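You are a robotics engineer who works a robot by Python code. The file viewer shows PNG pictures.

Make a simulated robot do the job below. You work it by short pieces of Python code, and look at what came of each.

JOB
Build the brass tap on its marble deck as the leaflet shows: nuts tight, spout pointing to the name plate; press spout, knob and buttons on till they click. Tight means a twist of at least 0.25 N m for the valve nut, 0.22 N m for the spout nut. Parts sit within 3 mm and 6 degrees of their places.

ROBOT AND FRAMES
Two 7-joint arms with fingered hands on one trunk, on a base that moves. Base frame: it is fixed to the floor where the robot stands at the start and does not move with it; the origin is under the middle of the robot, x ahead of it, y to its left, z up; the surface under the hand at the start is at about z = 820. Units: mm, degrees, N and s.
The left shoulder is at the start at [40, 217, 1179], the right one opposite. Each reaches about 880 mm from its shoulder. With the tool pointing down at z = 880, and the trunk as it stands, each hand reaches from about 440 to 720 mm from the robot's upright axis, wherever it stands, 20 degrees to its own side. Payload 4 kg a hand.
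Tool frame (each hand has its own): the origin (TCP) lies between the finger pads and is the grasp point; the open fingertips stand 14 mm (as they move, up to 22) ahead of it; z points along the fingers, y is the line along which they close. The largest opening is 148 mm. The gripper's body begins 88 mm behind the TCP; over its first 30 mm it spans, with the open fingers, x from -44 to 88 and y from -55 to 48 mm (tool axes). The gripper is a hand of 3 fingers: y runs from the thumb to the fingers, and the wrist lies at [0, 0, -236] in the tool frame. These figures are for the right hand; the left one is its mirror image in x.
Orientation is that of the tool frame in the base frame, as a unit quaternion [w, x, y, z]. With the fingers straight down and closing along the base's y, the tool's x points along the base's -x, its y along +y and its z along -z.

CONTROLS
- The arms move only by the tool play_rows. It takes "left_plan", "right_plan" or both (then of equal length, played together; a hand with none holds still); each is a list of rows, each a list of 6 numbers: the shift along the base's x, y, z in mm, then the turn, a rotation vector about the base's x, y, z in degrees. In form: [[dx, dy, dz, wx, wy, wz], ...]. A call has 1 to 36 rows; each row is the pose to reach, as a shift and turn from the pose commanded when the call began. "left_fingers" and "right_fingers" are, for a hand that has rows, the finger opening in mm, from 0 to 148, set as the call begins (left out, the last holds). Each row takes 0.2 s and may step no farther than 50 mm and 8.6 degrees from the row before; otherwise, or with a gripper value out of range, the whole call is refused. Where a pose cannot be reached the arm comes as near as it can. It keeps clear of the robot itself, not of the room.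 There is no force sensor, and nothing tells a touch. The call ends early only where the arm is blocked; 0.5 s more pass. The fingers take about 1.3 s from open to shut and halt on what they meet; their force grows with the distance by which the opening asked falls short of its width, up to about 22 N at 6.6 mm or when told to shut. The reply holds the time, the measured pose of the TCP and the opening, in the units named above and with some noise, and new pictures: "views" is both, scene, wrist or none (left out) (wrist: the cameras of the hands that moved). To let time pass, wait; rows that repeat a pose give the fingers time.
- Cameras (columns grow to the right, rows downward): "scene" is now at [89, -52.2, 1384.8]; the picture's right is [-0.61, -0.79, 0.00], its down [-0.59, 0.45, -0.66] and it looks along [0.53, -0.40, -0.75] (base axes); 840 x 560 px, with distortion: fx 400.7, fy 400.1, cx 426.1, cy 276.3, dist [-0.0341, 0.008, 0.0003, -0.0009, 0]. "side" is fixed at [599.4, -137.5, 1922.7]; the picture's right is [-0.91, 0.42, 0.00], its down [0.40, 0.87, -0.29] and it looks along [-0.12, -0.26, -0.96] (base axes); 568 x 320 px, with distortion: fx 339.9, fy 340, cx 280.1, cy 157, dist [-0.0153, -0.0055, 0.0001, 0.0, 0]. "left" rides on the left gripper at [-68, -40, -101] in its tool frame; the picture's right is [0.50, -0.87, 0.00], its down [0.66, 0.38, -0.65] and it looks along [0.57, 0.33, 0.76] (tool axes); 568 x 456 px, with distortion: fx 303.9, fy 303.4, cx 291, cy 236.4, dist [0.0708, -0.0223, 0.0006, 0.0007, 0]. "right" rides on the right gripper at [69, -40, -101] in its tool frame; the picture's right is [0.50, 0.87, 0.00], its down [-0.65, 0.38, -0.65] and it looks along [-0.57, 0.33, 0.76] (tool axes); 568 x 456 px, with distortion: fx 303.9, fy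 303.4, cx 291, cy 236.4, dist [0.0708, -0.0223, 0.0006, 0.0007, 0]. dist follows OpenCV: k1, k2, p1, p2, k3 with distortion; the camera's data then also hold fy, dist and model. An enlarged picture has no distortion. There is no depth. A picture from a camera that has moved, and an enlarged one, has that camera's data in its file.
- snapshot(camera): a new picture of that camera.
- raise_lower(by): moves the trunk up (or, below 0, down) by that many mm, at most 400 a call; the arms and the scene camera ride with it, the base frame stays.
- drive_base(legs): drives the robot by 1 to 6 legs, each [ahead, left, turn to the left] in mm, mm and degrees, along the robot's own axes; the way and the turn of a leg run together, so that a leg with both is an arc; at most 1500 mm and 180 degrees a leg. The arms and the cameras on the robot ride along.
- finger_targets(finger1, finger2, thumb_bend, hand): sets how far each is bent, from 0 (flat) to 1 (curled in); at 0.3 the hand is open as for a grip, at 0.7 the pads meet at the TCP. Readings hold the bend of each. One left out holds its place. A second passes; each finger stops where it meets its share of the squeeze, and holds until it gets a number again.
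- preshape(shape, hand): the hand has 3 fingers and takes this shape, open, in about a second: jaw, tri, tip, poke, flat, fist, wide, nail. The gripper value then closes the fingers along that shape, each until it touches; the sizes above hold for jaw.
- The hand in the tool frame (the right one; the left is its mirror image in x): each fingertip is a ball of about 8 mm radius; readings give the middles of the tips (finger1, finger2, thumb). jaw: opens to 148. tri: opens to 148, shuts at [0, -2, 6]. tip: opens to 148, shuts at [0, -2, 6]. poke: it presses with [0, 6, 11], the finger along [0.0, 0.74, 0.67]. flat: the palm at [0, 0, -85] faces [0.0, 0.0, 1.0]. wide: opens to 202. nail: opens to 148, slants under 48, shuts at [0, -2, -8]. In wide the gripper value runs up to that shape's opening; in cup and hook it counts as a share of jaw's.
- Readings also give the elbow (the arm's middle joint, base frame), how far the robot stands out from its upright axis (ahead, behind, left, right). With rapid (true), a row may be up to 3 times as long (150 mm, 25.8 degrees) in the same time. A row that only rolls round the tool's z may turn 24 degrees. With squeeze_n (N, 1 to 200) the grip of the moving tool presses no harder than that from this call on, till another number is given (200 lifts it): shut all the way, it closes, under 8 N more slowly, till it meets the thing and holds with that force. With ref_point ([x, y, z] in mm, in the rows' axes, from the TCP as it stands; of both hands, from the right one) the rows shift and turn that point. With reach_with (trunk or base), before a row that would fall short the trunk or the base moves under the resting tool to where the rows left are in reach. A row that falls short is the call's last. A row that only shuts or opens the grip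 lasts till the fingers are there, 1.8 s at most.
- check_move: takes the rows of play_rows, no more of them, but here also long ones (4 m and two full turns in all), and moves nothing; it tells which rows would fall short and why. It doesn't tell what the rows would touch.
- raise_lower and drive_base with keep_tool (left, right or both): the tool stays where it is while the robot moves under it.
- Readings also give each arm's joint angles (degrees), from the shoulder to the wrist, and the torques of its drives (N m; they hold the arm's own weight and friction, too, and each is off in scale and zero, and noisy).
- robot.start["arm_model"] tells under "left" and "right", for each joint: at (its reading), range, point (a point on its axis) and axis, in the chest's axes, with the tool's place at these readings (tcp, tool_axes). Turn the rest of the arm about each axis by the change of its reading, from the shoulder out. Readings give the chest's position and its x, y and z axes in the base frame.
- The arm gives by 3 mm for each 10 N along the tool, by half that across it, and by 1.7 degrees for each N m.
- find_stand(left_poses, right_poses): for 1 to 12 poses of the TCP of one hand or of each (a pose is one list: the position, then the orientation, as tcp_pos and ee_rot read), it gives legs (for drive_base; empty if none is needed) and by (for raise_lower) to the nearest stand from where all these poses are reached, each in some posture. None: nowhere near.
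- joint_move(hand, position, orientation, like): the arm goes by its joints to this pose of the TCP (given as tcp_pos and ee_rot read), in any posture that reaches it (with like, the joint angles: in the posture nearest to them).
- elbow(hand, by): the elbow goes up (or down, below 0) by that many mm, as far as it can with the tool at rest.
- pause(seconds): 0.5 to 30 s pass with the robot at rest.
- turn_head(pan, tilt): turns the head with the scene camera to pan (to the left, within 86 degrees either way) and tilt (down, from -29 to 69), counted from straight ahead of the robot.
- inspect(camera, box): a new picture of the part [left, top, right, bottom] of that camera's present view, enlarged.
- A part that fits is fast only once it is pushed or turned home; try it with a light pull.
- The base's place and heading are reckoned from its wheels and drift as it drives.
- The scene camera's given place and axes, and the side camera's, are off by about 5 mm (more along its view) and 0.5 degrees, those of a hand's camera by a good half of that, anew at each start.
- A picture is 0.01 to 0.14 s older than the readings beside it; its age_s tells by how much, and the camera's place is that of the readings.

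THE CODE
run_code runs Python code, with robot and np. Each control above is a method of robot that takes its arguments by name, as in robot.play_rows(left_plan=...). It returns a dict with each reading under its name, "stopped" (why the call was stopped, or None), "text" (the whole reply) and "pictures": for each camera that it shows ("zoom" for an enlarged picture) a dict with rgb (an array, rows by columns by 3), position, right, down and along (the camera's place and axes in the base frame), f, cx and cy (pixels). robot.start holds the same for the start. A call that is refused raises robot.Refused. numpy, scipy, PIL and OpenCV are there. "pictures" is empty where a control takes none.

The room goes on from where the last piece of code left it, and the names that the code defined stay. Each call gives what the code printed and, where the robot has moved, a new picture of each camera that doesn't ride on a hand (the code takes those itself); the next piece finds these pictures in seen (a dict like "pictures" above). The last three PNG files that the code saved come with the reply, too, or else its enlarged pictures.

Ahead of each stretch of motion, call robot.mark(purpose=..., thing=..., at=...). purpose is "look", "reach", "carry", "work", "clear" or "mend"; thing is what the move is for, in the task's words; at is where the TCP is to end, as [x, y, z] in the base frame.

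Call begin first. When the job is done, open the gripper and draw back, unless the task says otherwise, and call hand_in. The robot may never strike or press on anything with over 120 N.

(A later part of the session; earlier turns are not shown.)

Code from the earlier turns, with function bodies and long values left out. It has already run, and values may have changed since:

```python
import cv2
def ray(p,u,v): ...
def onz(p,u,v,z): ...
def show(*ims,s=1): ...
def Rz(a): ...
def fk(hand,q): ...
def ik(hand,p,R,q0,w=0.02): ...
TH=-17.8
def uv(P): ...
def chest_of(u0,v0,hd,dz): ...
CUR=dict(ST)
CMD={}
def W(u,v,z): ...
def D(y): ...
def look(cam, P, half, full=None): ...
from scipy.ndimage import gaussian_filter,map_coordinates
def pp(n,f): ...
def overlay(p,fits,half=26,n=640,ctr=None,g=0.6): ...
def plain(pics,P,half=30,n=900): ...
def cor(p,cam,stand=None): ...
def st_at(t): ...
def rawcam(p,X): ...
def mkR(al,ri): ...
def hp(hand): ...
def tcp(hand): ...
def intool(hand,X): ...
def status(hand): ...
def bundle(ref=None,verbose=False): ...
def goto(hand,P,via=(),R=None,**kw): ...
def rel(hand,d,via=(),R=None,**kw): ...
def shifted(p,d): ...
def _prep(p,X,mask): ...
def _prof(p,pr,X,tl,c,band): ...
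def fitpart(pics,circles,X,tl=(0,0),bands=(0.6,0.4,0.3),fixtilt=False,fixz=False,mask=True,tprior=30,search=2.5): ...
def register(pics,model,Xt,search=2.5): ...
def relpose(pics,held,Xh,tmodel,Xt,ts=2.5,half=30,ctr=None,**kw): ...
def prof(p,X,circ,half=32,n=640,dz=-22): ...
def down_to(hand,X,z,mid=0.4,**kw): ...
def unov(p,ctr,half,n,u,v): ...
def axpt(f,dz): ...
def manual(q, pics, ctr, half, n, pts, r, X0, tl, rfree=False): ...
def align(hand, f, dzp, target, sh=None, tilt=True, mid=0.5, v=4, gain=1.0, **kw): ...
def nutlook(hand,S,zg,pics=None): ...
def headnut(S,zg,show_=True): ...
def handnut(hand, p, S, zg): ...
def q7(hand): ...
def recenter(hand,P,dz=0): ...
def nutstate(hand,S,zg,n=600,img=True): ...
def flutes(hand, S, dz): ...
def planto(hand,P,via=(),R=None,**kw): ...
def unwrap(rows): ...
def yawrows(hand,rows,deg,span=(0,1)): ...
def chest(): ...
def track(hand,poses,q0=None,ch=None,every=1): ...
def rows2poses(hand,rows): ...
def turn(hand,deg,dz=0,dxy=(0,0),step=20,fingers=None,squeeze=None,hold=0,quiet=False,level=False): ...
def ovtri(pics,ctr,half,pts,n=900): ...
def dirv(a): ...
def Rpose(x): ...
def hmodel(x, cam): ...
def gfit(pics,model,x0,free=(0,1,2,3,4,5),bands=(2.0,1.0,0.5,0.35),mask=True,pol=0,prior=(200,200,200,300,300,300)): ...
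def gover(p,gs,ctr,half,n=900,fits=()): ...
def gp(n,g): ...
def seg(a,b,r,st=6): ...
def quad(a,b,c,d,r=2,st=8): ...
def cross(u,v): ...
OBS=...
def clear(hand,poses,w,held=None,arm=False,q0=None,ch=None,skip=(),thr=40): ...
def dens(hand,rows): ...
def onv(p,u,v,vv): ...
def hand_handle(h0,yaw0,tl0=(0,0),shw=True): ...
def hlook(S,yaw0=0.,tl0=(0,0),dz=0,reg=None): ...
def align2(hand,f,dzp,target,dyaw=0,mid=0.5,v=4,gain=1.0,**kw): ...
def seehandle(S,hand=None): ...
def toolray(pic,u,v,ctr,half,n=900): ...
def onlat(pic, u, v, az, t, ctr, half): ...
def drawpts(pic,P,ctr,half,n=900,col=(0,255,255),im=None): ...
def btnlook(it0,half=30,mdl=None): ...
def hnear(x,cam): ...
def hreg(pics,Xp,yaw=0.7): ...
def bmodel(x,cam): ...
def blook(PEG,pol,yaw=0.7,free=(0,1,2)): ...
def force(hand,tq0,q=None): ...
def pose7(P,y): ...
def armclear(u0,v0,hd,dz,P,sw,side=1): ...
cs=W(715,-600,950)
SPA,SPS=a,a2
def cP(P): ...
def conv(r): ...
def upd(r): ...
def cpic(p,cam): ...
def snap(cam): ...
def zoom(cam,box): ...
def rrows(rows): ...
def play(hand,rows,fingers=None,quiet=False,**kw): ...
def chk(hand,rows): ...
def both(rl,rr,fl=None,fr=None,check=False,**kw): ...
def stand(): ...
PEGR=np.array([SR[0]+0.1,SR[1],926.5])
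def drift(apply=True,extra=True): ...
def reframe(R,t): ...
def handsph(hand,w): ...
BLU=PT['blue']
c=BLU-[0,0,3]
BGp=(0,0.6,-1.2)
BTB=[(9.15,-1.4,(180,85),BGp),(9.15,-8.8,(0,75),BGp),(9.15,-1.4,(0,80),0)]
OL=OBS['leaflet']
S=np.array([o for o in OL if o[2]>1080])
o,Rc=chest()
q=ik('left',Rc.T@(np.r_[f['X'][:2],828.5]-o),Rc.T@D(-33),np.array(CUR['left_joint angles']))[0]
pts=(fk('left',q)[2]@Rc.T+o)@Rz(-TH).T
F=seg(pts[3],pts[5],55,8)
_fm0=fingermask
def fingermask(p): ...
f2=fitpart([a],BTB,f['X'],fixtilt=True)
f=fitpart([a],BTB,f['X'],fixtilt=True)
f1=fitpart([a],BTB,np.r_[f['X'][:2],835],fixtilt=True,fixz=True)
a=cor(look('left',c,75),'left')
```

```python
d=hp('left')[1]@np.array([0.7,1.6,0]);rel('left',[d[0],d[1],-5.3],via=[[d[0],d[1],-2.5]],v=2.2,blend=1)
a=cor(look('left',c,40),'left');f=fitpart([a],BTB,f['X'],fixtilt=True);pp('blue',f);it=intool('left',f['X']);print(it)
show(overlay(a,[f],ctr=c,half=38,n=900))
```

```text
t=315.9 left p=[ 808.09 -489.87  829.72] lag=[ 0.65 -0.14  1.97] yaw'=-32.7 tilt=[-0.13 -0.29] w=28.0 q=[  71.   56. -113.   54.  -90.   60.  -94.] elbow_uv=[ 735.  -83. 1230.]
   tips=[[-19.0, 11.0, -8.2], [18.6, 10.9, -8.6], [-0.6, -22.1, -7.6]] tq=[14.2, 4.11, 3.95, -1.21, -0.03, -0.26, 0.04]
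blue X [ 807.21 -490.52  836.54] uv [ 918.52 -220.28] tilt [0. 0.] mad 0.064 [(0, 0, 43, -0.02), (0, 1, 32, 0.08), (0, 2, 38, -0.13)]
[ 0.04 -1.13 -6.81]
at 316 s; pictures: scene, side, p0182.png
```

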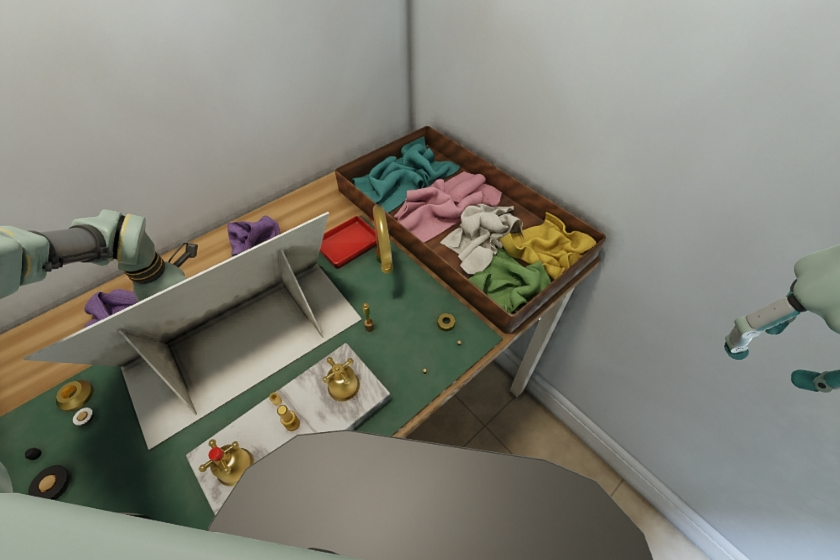

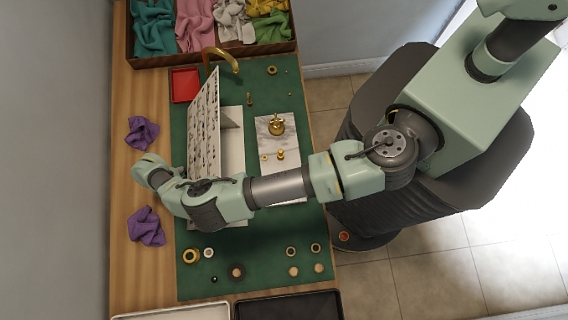

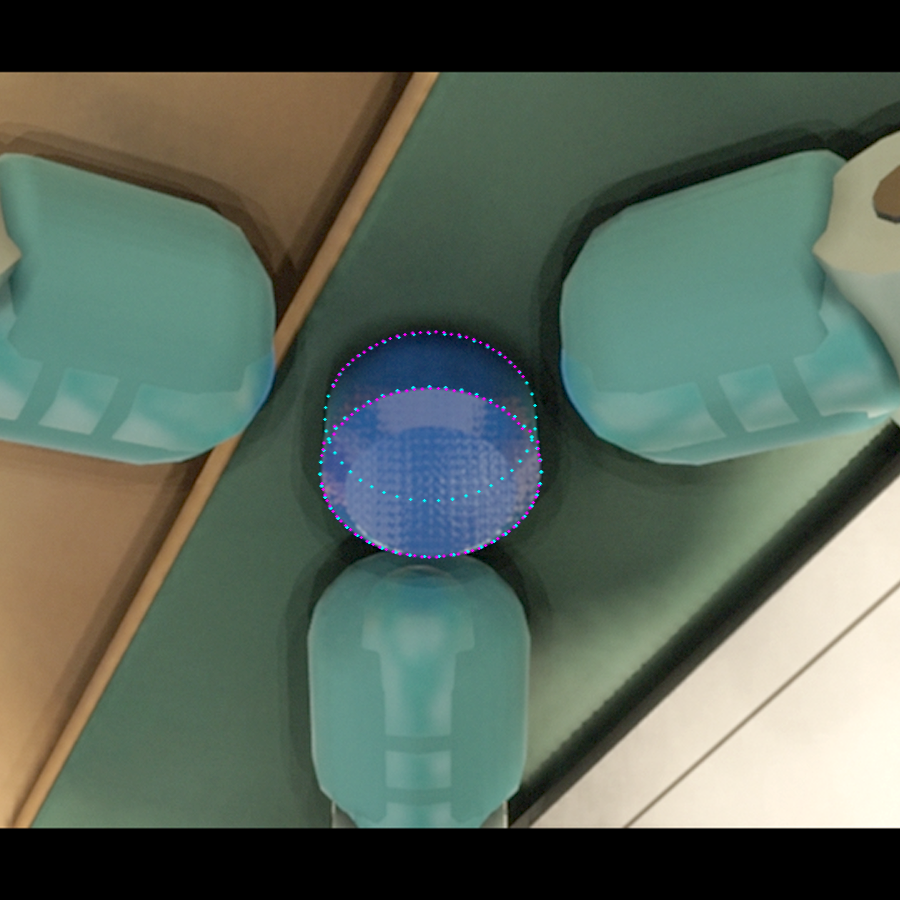

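```python
d=hp('left')[1]@np.array([0.35,-0.6,0]);d[2]=-0.6
play('left',[np.r_[d,0,0,0]]*5,fingers=0,squeeze_n=5)
def btn1(it0,M,half=30):
    p,R=hp('left');X0=p+R@it0;c=X0-[0,0,3];a=cor(look('left',c,40),'left');f=fitpart([a],M,X0);pp('hand',f);print(intool('left',f['X']));return f,overlay(a,[f],ctr=c,half=half,n=800)
f,i1=btn1(np.array([-0.5,-1.2,-7.2]),BTB)
robot.mark(purpose='carry',thing='blue button',at=[float(PEGR[0]),float(PEGR[1]),925.])
if 12<CUR['left_width']<19:
    play('left',[[0,0,z,0,0,0] for z in (4,11,19,27,35,43,48)])
    f,i2=btn1(intool('left',f['X']+[0,0,48]),BTB);show(np.hstack([i1,i2]))
else: show(i1)
```

```text
t=317.5 left p=[ 807.34 -490.33  828.26] lag=[ 1.14 -0.33  1.47] yaw'=-32.7 tilt=[-0.04 -0.33] w=16.2 q=[  70.   56. -113.   55.  -90.   60.  -94.] elbow_uv=[ 739.  -82. 1232.]
   tips=[[-14.8, 8.6, -8.2], [11.4, 7.1, -9.1], [0.9, -14.2, -9.4]] tq=[12.85, 3.66, 3.47, -0.46, 0.36, 0.26, 0.01]
hand X [ 809.78 -493.95  837.09] uv [ 922.01 -222.76] tilt [0.64 1.63] mad 0.046 [(0, 0, 40, -0.02), (0, 1, 19, 0.05), (0, 2, 19, -0.01)]
[-4.38 -0.46 -8.81]
t=319.3 left p=[ 807.05 -490.71  876.32] lag=[ 0.74 -0.24  0.67] yaw'=-32.7 tilt=[ 0.  -0.2] w=16.0 q=[  78.   61. -115.   63.  -95.   65.  -91.] elbow_uv=[ 741.  -61. 1264.]
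   tips=[[-13.8, 8.0, -7.4], [12.5, 6.2, -9.7], [-0.6, -14.4, -10.2]] tq=[14.74, 3.07, 4.5, -0.72, -0.09, -0.18, 0.05]
hand X [ 808.77 -494.5   885.61] uv [ 921.22 -223.59] tilt [0.04 2.82] mad 0.064 [(0, 0, 40, -0.02), (0, 1, 17, 0.05), (0, 2, 18, -0.03)]
[-4.04 -1.11 -9.27]
at 319 s; pictures: scene, side, p0183.png
```

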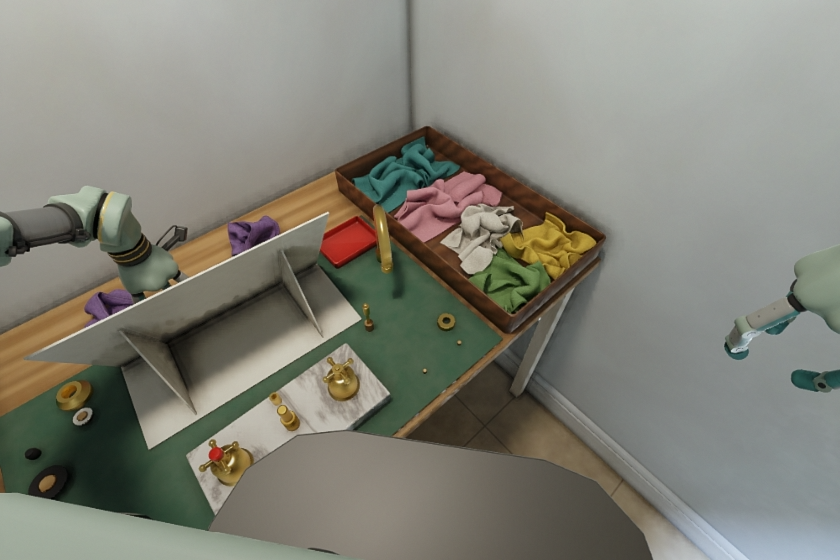

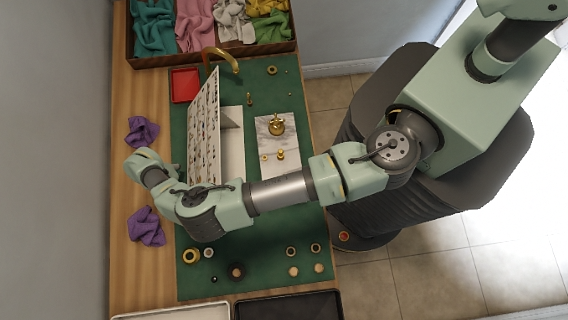

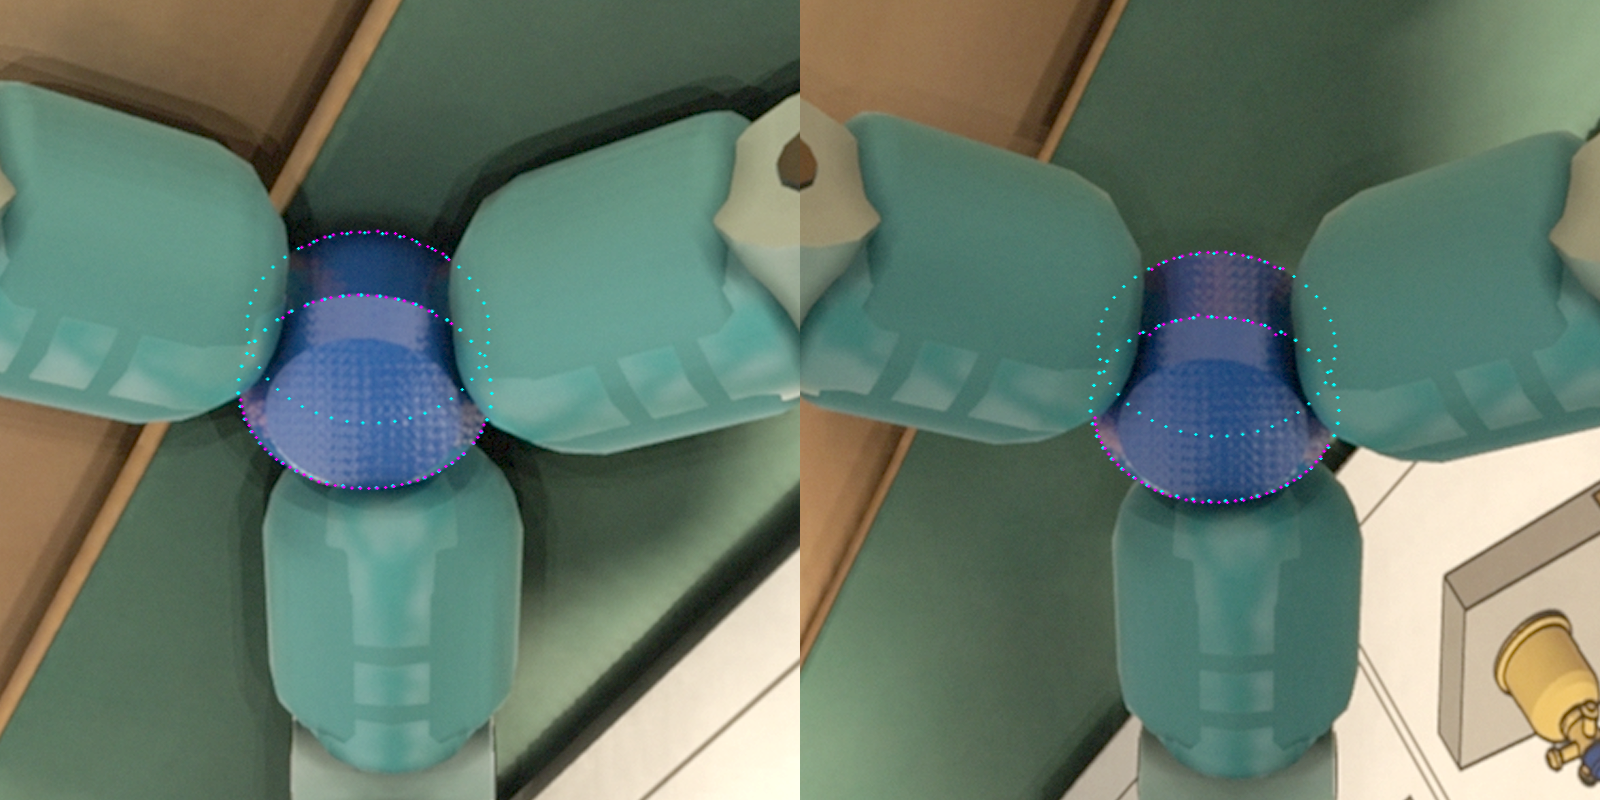

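```python
def plane(p,pts,ctr,half,n=900):
    (o,d1),(o,d2)=[ray(p,*unov(p,ctr,half,n,u,v)) for u,v in pts];nn=np.cross(d1,d2);return nn/np.linalg.norm(nn),o
n1,o1=plane(SPA,[(425,120),(760,778)],cs,125);n2,o2=plane(SPS,[(0,360),(899,258)],cs,125)
for u in (500,600,750,850):
    X=np.linalg.solve(np.array([n1,n2,W(1,0,0)]),[n1@o1,n2@o2,u]);print(uv(X).round())
T=np.array([PEGR[0],PEGR[1],1188.]);pl=tcp('left')
rows=planto('left',T,via=[[pl[0],pl[1],1050],W(890,-235,1160)],R=D(-45),v=34,blend=55,rspan=(0.4,0.95))
print(np.array([uv(P).round() for P,R in rows2poses('left',rows)]).astype(int).tolist())
b=clear('left',dens('left',rows),16,arm=True,thr=100);r=chk('left',rows)
q=track('left',rows2poses('left',rows),every=5)
for hd,dz in ((-40,140),(-25,140),(-10,140)): q=track('left',[(T,D(-45))],q,chest_of(193,-219,hd,dz))
assert 'every row' in r['text'] and b['leaflet'][0]>25
play('left',rows)
f,i1=btn1(np.array([-4,-1.1,-9.3]),BTB);show(i1)
```

```text
[ 500. -642.  956.]
[ 600. -652.  942.]
[ 750. -665.  922.]
[ 850. -675.  908.]
[[918, -223, 889], [918, -222, 916], [918, -222, 949], [918, -222, 982], [918, -222, 1015], [915, -223, 1049], [909, -226, 1081], [901, -230, 1113], [886, -237, 1142], [861, -249, 1159], [831, -262, 1165], [800, -275, 1167], [770, -289, 1170], [740, -302, 1173], [709, -316, 1175], [679, -329, 1178], [649, -342, 1181], [618, -356, 1183], [592, -367, 1185], [575, -375, 1187], [566, -379, 1188]]
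{'leaflet': (35.7, 0, [901, -189, 895])}
21 every row is in reach
0 [ 918. -223.  889.] [  80.   61. -116.   64.  -97.   67.  -91.] 0.0 elbow [ 744.  -58. 1269.]
5 [ 915. -223. 1049.] [ 105.   68. -119.   77. -108.   91.  -94.] 0.0 elbow [ 737.  -15. 1343.]
10 [ 831. -262. 1165.] [ 123.   69. -119.   96. -114.  111.  -87.] 0.0 elbow [ 727.   -2. 1389.]
15 [ 679. -329. 1178.] [ 120.   60. -110.  120. -108.  108.  -59.] 0.0 elbow [ 734.  -54. 1411.]
20 [ 566. -379. 1188.] [ 116.   45. -100.  128. -103.  103.  -36.] 0.0 elbow [ 728. -150. 1434.]
0 [ 566. -378. 1188.] [ 114.   33.  -99.  121. -102.  101.  -41.] 0.0 elbow [ 704. -135. 1444.]
0 [ 566. -378. 1188.] [ 112.   16.  -97.  108. -101.   99.  -51.] 0.0 elbow [ 656. -114. 1449.]
0 [ 566. -378. 1188.] [111.  -0. -96.  95. -99.  99. -62.] 0.0 elbow [ 601. -102. 1450.]
t=324.8 left p=[ 425.07 -533.4  1188.41] lag=[ 1.6  -1.79 -0.67] yaw'=-45.2 tilt=[ 0.03 -0.14] w=0.1 q=[ 118.   45. -102.  129. -102.  101.  -36.] elbow_uv=[ 724. -146. 1444.]
   tips=[[-6.8, 4.4, -7.0], [5.9, 3.7, -6.6], [0.0, -7.3, -6.1]] tq=[13.46, -2.37, 5.53, -1.09, -0.13, -0.34, 0.03]
hand X [ 421.37 -540.46 1197.85] uv [ 566.41 -385.78] tilt [-3.03  3.33] mad 0.075 [(0, 1, 5, -0.0)]
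[-4.63 -6.52 -9.43]
at 325 s; pictures: scene, side, p0184.png
```

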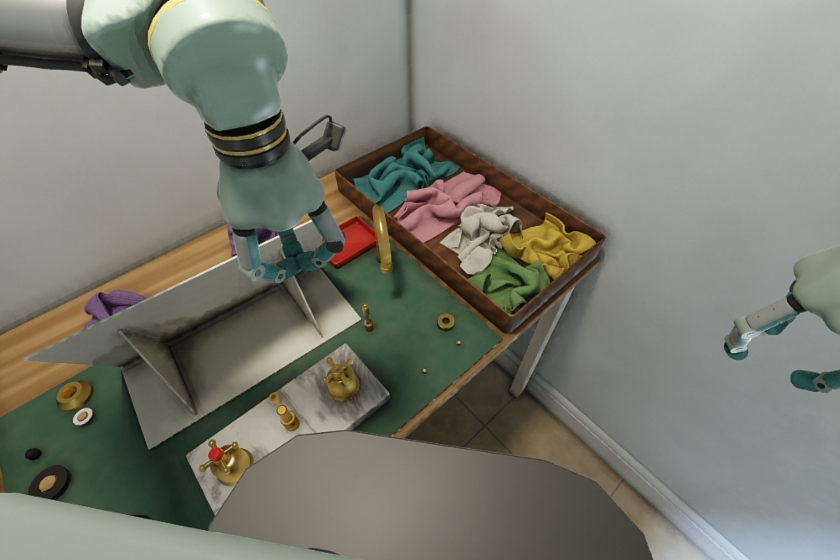

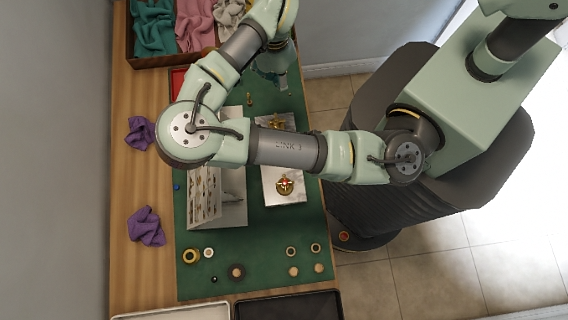

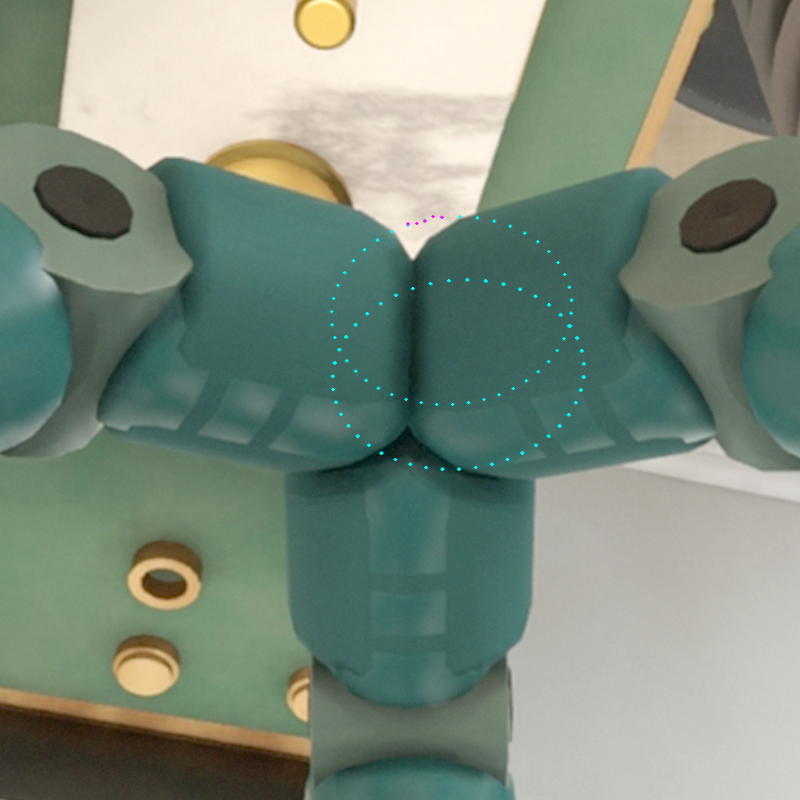

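```python
sd=cor(snap('side'),'side');XBl=onz(sd,176.5,187.5,832);print(uv(XBl));a3=cor(look('side',XBl,60),'side');show(overlay(a3,[],ctr=XBl,half=50,n=900))
```

```text
[ 915.43 -222.64  832.  ]
at 325 s; pictures: p0185.png
```

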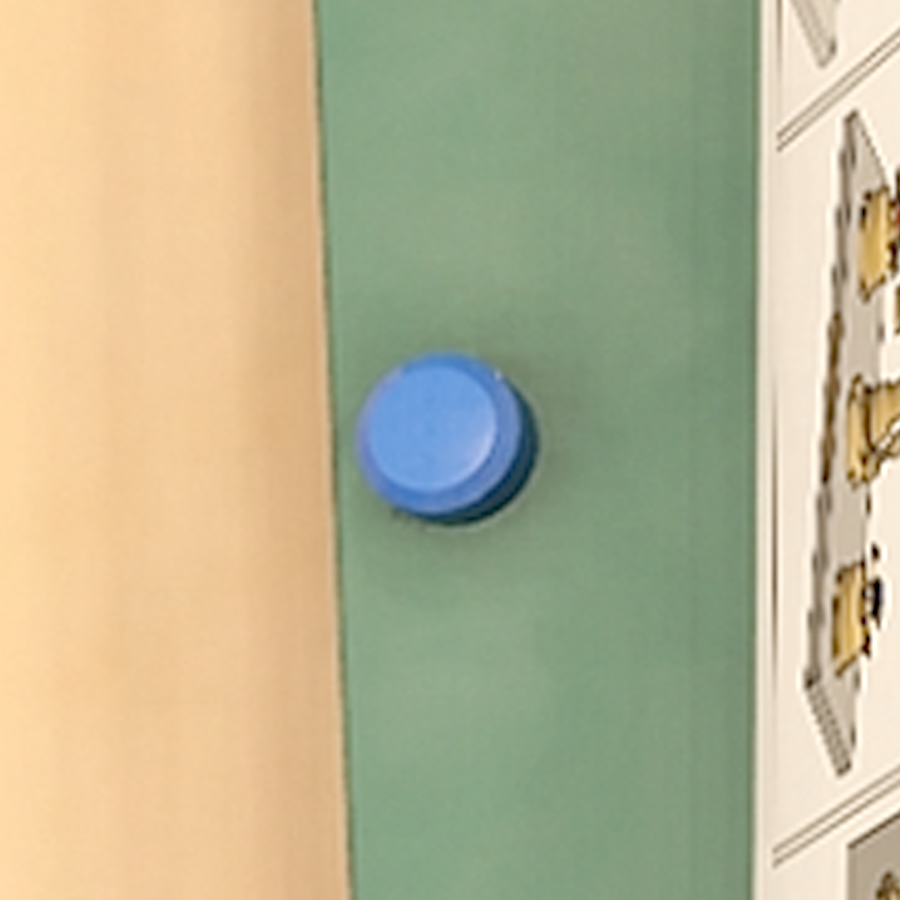

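```python
f=fitpart([a3],[BTB[0],BTB[1]],W(917,-223,835),fixtilt=True,fixz=True,search=3,mask=False);pp('side',f)
BLU=f['X']+W(1.2,1.0,0);print(uv(BLU))
rows=planto('left',[BLU[0],BLU[1],868],via=[W(885,-240,1160),[BLU[0]+1,BLU[1],1060]],R=D(-33),v=44,blend=50,rspan=(0.05,0.65))
b=clear('left',dens('left',rows),28,arm=True,thr=100);r=chk('left',rows);assert 'every row' in r['text'] and b['leaflet'][0]>15
robot.mark(purpose='mend',thing='blue button',at=[float(BLU[0]),float(BLU[1]),829.])
play('left',rows,28)
c=BLU-[0,0,3];a=cor(look('left',c,40),'left');f=fitpart([a],BTB,BLU,fixtilt=True,fixz=True,search=4);pp('blue',f);print(intool('left',f['X']))
show(overlay(a,[f],ctr=c,half=38,n=800))
```

```text
side X [ 805.25 -496.15  835.  ] uv [ 918.38 -226.23] tilt [0. 0.] mad 0.012 [(0, 0, 3, 0.23), (0, 1, 38, -0.01)]
[ 919.58 -225.23  835.  ]
{'leaflet': (27.0, 33, [900, -187, 880]), 'gusset': (94.2, 33, [864, -177, 1151])}
17 every row is in reach
t=329.3 left p=[ 807.51 -492.8   868.4 ] lag=[ 1.33 -1.29 -0.32] yaw'=-33.2 tilt=[0.11 0.09] w=27.7 q=[  77.   59. -115.   61.  -94.   64.  -92.] elbow_uv=[ 741.  -69. 1261.]
   tips=[[-19.6, 10.5, -7.9], [19.0, 10.8, -8.0], [0.1, -21.3, -8.1]] tq=[14.99, 2.84, 4.18, -0.84, -0.13, -0.24, 0.1]
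blue X [ 805.17 -493.82  835.  ] uv [ 917.58 -224.04] tilt [0. 0.] mad 0.042 [(0, 0, 43, 0.04), (0, 1, 35, 0.22), (0, 2, 38, -0.02)]
[ 0.68 -2.54 33.39]
at 329 s; pictures: scene, side, p0186.png
```

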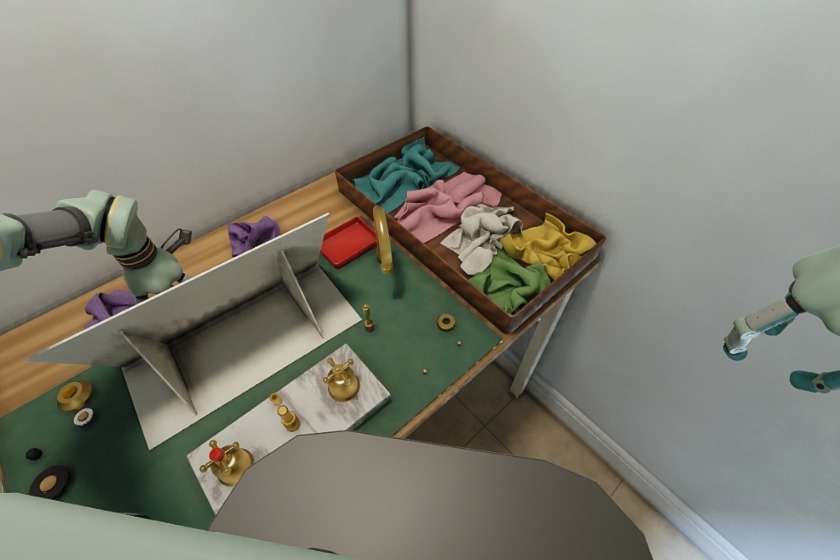

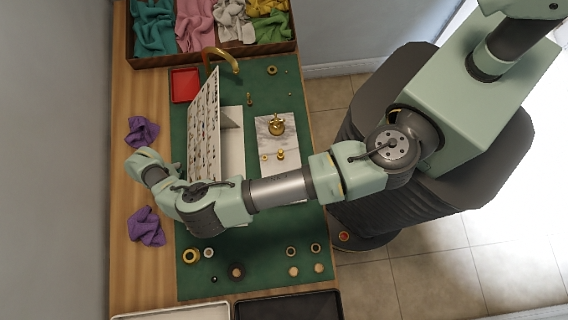

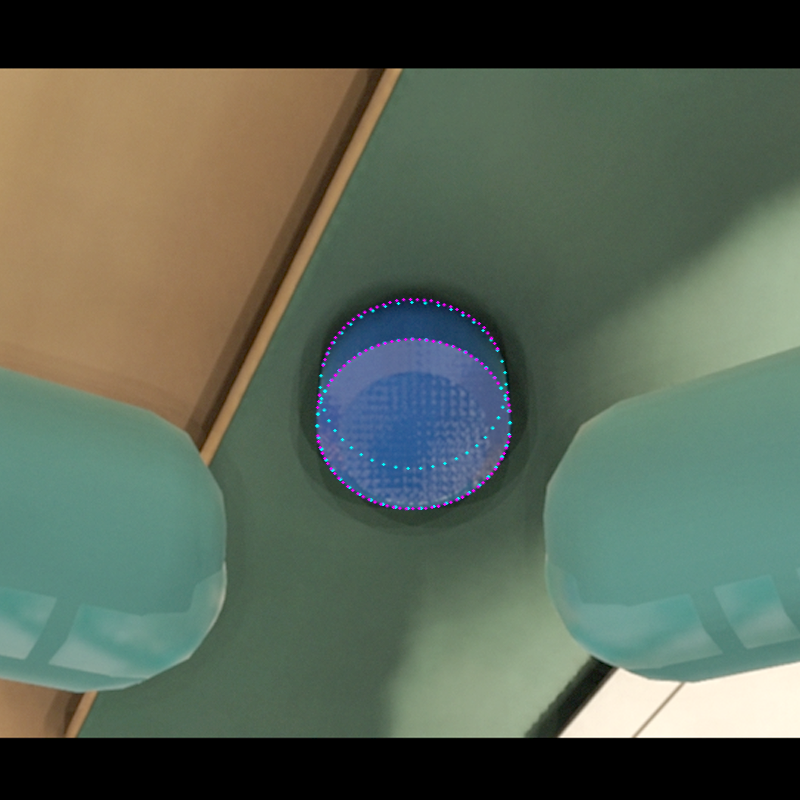

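```python
T=f['X']-hp('left')[1]@np.array([-0.1,-0.5,0])
down_to('left',T,831,v=9,mid=0.3)
a=cor(look('left',c,40),'left');f=fitpart([a],BTB,f['X'],fixtilt=True);pp('blue',f);it=intool('left',f['X']);print(it)
show(overlay(a,[f],ctr=c,half=38,n=900))
```

```text
shift [ -2.01  -0.62 -37.4 ]
t=331.0 left p=[ 805.52 -492.91  831.84] lag=[1.93 0.71 0.49] yaw'=-33.2 tilt=[0.08 0.04] w=27.7 q=[  71.   56. -113.   55.  -91.   61.  -94.] elbow_uv=[ 737.  -85. 1234.]
   tips=[[-19.6, 10.5, -7.9], [19.0, 10.8, -8.0], [0.1, -21.3, -8.1]] tq=[14.12, 3.91, 4.34, -1.4, 0.05, -0.33, 0.02]
blue X [ 804.68 -494.72  835.87] uv [ 917.4  -225.05] tilt [0. 0.] mad 0.064 [(0, 0, 43, -0.02), (0, 1, 32, 0.19), (0, 2, 38, -0.06)]
[-0.88 -1.78 -4.03]
at 331 s; pictures: scene, side, p0187.png
```

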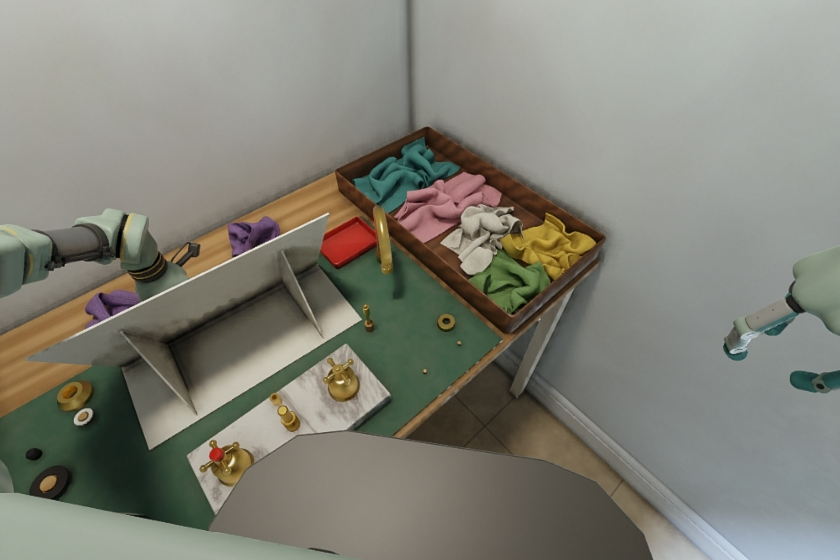

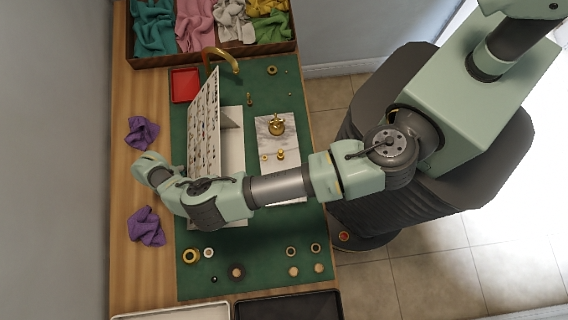

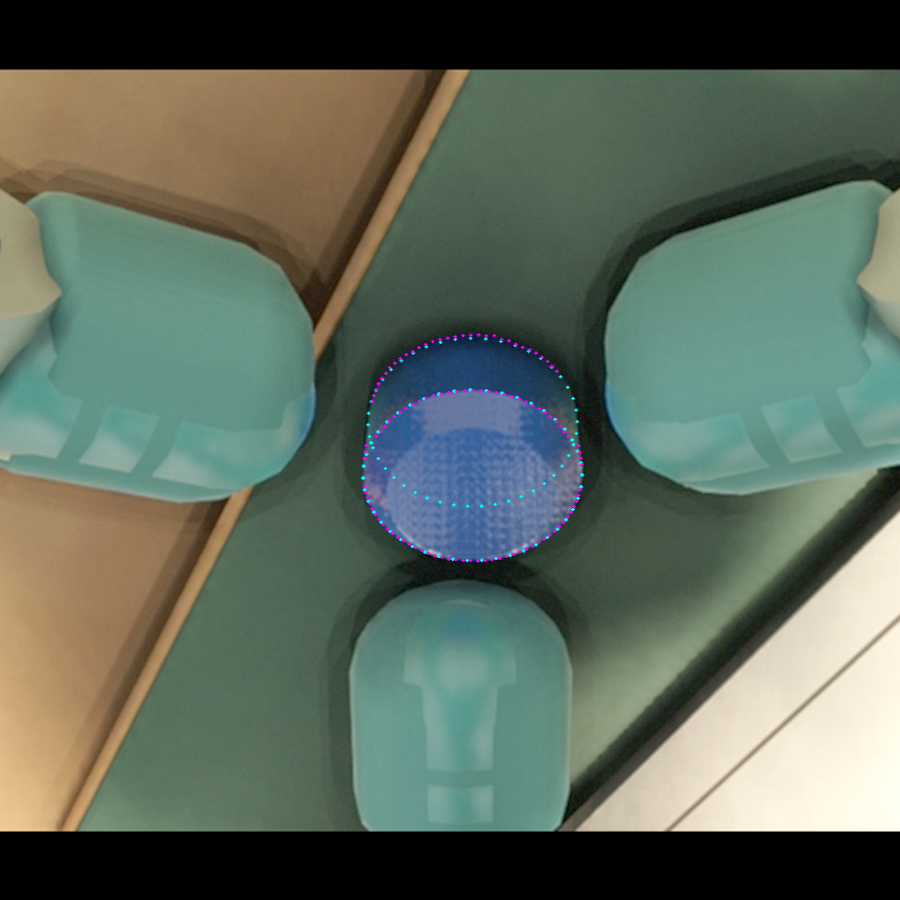

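```python
d=hp('left')[1]@np.array([-0.5,-1.1,0]);d[2]=-2.2
play('left',[np.r_[d*0.6,0,0,0],np.r_[d,0,0,0]],quiet=True)
play('left',np.zeros((4,6)),fingers=0,squeeze_n=5)
f,i1=btn1(np.array([-1,-1.2,-7.]),BTB);it=intool('left',f['X'])
if 12<CUR['left_width']<19:
    play('left',[[0,0,z,0,0,0] for z in (2,6,10,12,12,12)],fingers=0,squeeze_n=10)
    f,i2=btn1(it,BTB);show(np.hstack([i1,i2]));it=intool('left',f['X'])
else: show(i1)
```

```text
t=332.8 left p=[ 804.25 -495.46  828.18] lag=[ 0.71 -1.23  0.89] yaw'=-33.2 tilt=[0.1  0.08] w=15.6 q=[  70.   56. -113.   55.  -91.   60.  -94.] elbow_uv=[ 738.  -87. 1233.]
   tips=[[-13.3, 7.6, -8.9], [12.7, 6.7, -9.0], [0.4, -15.1, -9.4]] tq=[14.59, 3.93, 4.16, -1.08, -0.04, -0.31, 0.08]
hand X [ 804.65 -498.2   836.74] uv [ 918.43 -228.37] tilt [-1.9  1.6] mad 0.051 [(0, 0, 39, -0.01), (0, 1, 16, 0.06), (0, 2, 16, -0.07)]
[-2.38 -1.39 -8.55]
t=334.1 left p=[ 804.04 -494.21  841.66] lag=[1.19 0.18 0.49] yaw'=-33.2 tilt=[0.1  0.06] w=14.1 q=[  72.   57. -114.   57.  -92.   61.  -93.] elbow_uv=[ 740.  -79. 1240.]
   tips=[[-13.3, 7.6, -8.9], [11.2, 6.6, -8.6], [0.2, -14.1, -9.7]] tq=[15.08, 4.36, 4.34, -1.0, -0.04, -0.18, 0.07]
hand X [ 804.62 -497.3   850.82] uv [ 918.12 -227.53] tilt [-1.07  2.55] mad 0.044 [(0, 0, 34, -0.01), (0, 1, 15, 0.03), (0, 2, 12, -0.01)]
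[-2.77 -1.48 -9.16]
at 334 s; pictures: scene, side, p0188.png
```

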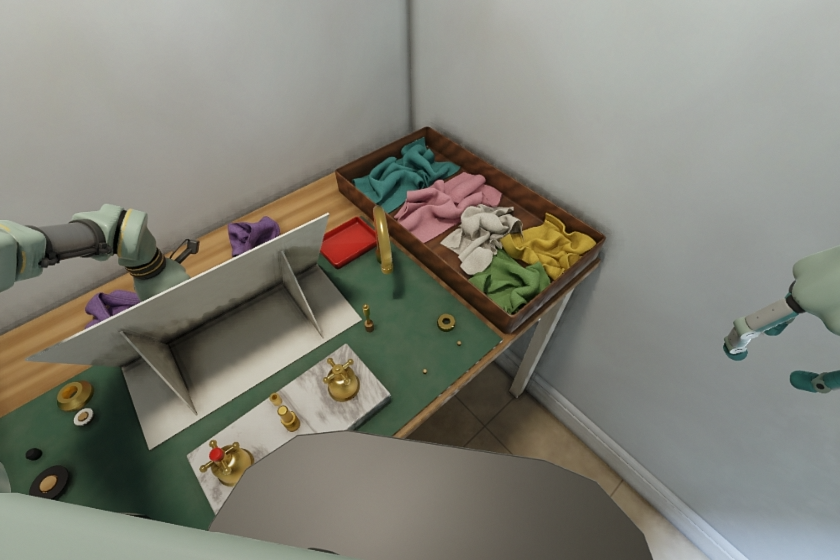

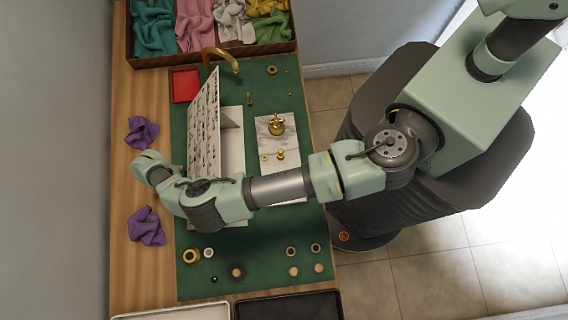

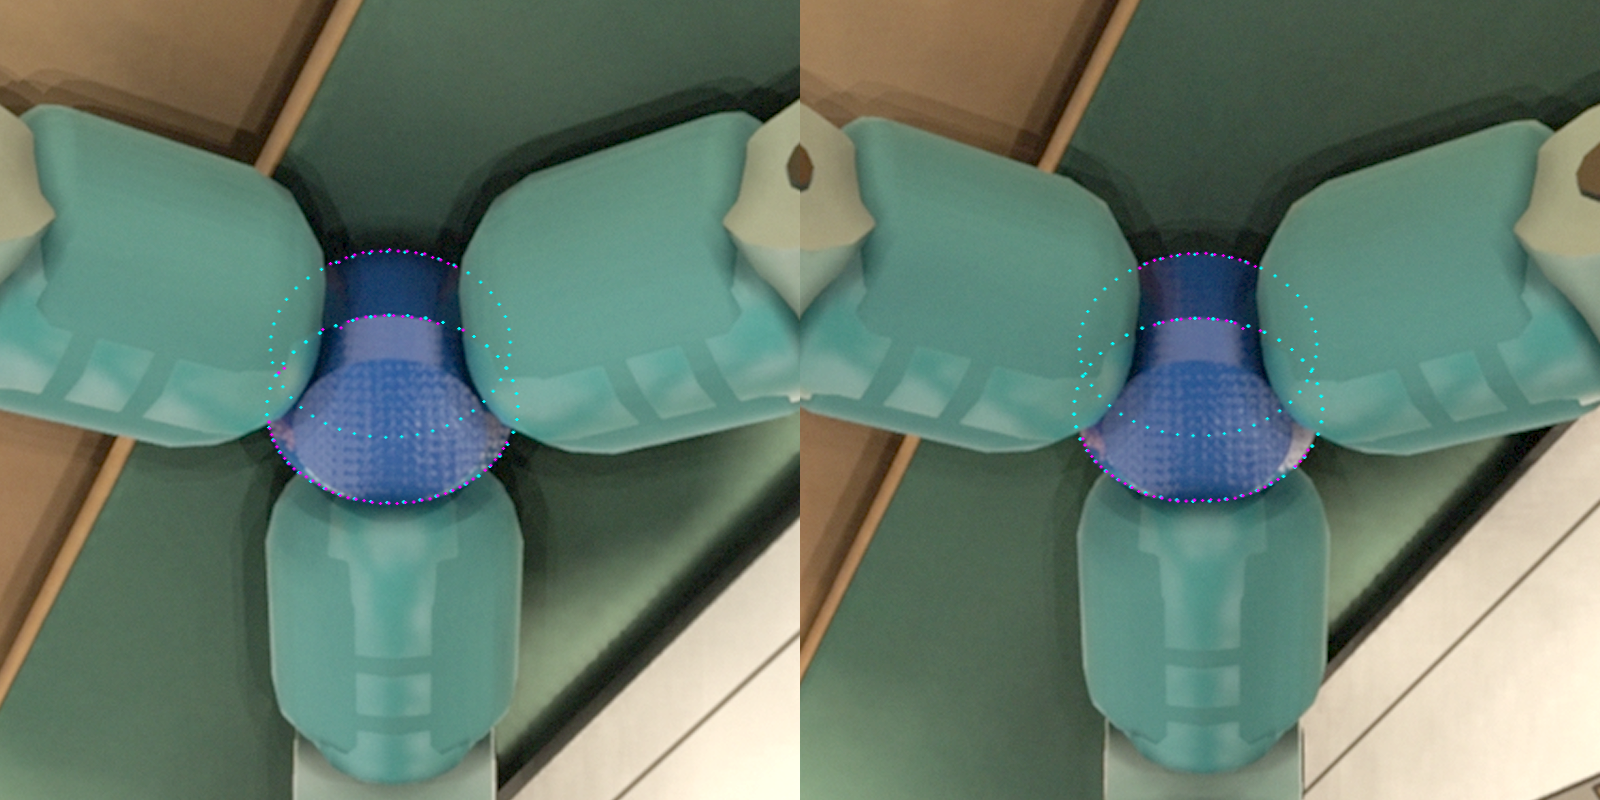

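```python
pl=tcp('left');PK=W(795,45,878)
rows=planto('left',PK,via=[W(918,-200,868),W(912,-15,878)],v=16,blend=45)
b=clear('left',dens('left',rows)[::2],16,arm=True,thr=100);r=chk('left',rows);assert 'every row' in r['text'] and len(rows)<=36
q=track('left',rows2poses('left',rows),every=6)
for hd,dz in ((-40,140),(-25,140),(-10,140),(-10,30),(-10,-90)):
    q=track('left',[(PK,D(-33))],q,chest_of(193,-219,hd,dz));clear('left',[(PK,D(-33))],16,arm=True,q0=q,ch=chest_of(193,-219,hd,dz),thr=100)
robot.mark(purpose='carry',thing='blue button',at=[float(PEGR[0]),float(PEGR[1]),925.])
play('left',rows)
f,i2=btn1(it,BTB);show(i2)
```

```text
{'leaflet': (15.0, 0, [896, -256, 856]), 'blacktray': (63.0, 23, [777, 83, 902]), 'gusset': (76.2, 0, [852, -172, 1138])}
24 every row is in reach
0 [ 917. -223.  845.] [  73.   57. -114.   57.  -92.   62.  -93.] 0.0 elbow [ 741.  -77. 1242.]
6 [ 916. -139.  871.] [  76.   69. -115.   66.  -95.   62.  -96.] 0.0 elbow [ 733.   -5. 1269.]
12 [912. -45. 876.] [  74.   79. -116.   68.  -91.   60. -105.] 0.0 elbow [ 712.   53. 1280.]
18 [847.  17. 877.] [  73.   92. -117.   84.  -98.   54.  -98.] 0.0 elbow [ 670.  122. 1302.]
23 [795.  44. 877.] [  71.   99. -118.   95. -104.   50.  -91.] 0.0 elbow [ 640.  156. 1316.]
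0 [795.  45. 878.] [  75.   88. -115.   92. -108.   58.  -93.] 0.0 elbow [ 627.  176. 1294.]
{'leaflet': (32.7, 0, [830, -26, 983]), 'blacktray': (61.1, 0, [775, 85, 903])}
0 [795.  45. 878.] [  79.   66. -114.   84. -109.   65.  -96.] 0.0 elbow [ 610.  182. 1272.]
{'leaflet': (32.7, 0, [830, -26, 983]), 'blacktray': (61.1, 0, [775, 85, 903])}
0 [795.  45. 878.] [  79.   43. -113.   69. -106.   70. -105.] 0.0 elbow [ 585.  165. 1254.]
{'leaflet': (32.7, 0, [830, -26, 983]), 'blacktray': (61.1, 0, [775, 85, 903])}
0 [795.  45. 878.] [  93.   48. -114.   80. -107.   82. -106.] 0.0 elbow [ 577.  190. 1211.]
{'leaflet': (32.7, 0, [830, -26, 983]), 'blacktray': (61.1, 0, [775, 85, 903])}
0 [795.  45. 878.] [ 108.   49. -116.   82. -106.   96. -112.] 0.0 elbow [ 564.  197. 1156.]
{'leaflet': (32.7, 0, [830, -26, 983]), 'blacktray': (61.1, 0, [775, 85, 903])}
t=339.6 left p=[ 769.45 -198.26  879.25] lag=[0.38 0.46 1.17] yaw'=-33.2 tilt=[0.09 0.05] w=14.0 q=[  73.  100. -120.   95. -105.   51.  -92.] elbow_uv=[ 633.  158. 1315.]
   tips=[[-13.3, 7.6, -8.9], [11.2, 6.6, -8.6], [0.2, -14.1, -9.7]] tq=[1.39, 4.95, 4.42, -0.12, 0.06, -0.36, 0.03]
hand X [ 770.01 -201.18  887.98] uv [794.65  43.84] tilt [-0.12  1.97] mad 0.049 [(0, 0, 38, -0.02), (0, 1, 14, 0.04), (0, 2, 15, -0.06)]
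[-2.63 -1.39 -8.73]
at 340 s; pictures: scene, side, p0189.png
```

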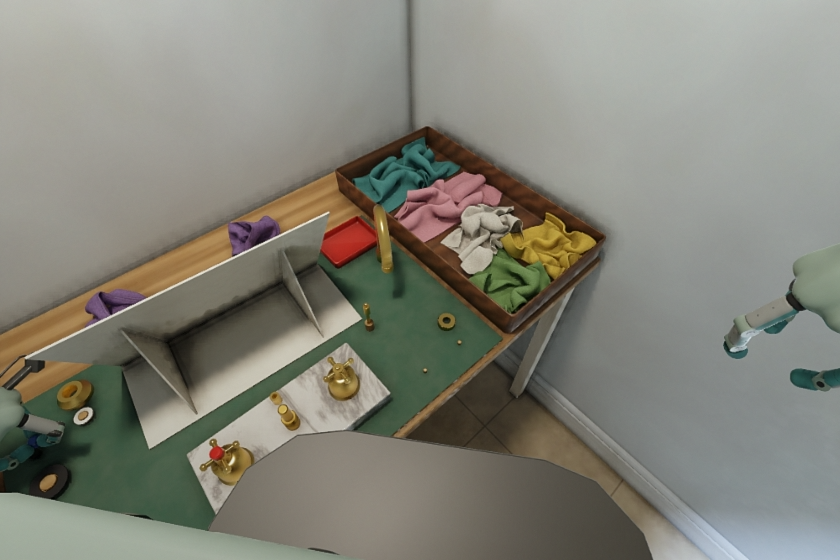

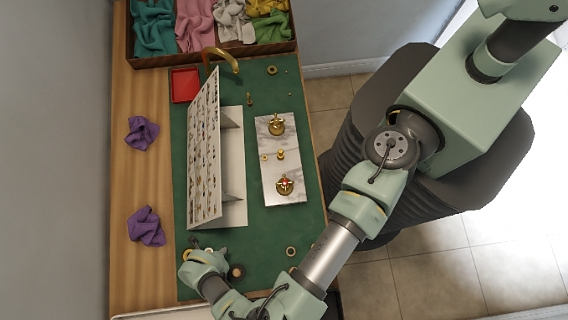

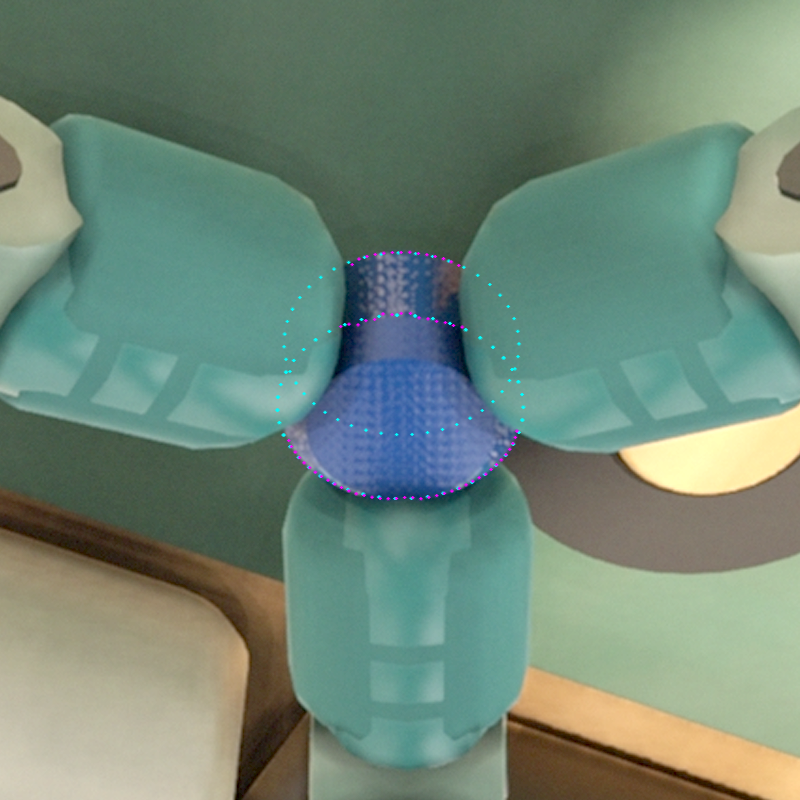

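```python
cb=W(480,-700,880);a=cor(look('scene',cb,110),'scene');a2=cor(look('side',cb,110),'side')
show(np.hstack([overlay(a,[],ctr=cb,half=100,n=900),overlay(a2,[],ctr=cb,half=100,n=900)]))
```

```text
at 340 s; pictures: p0190.png
```

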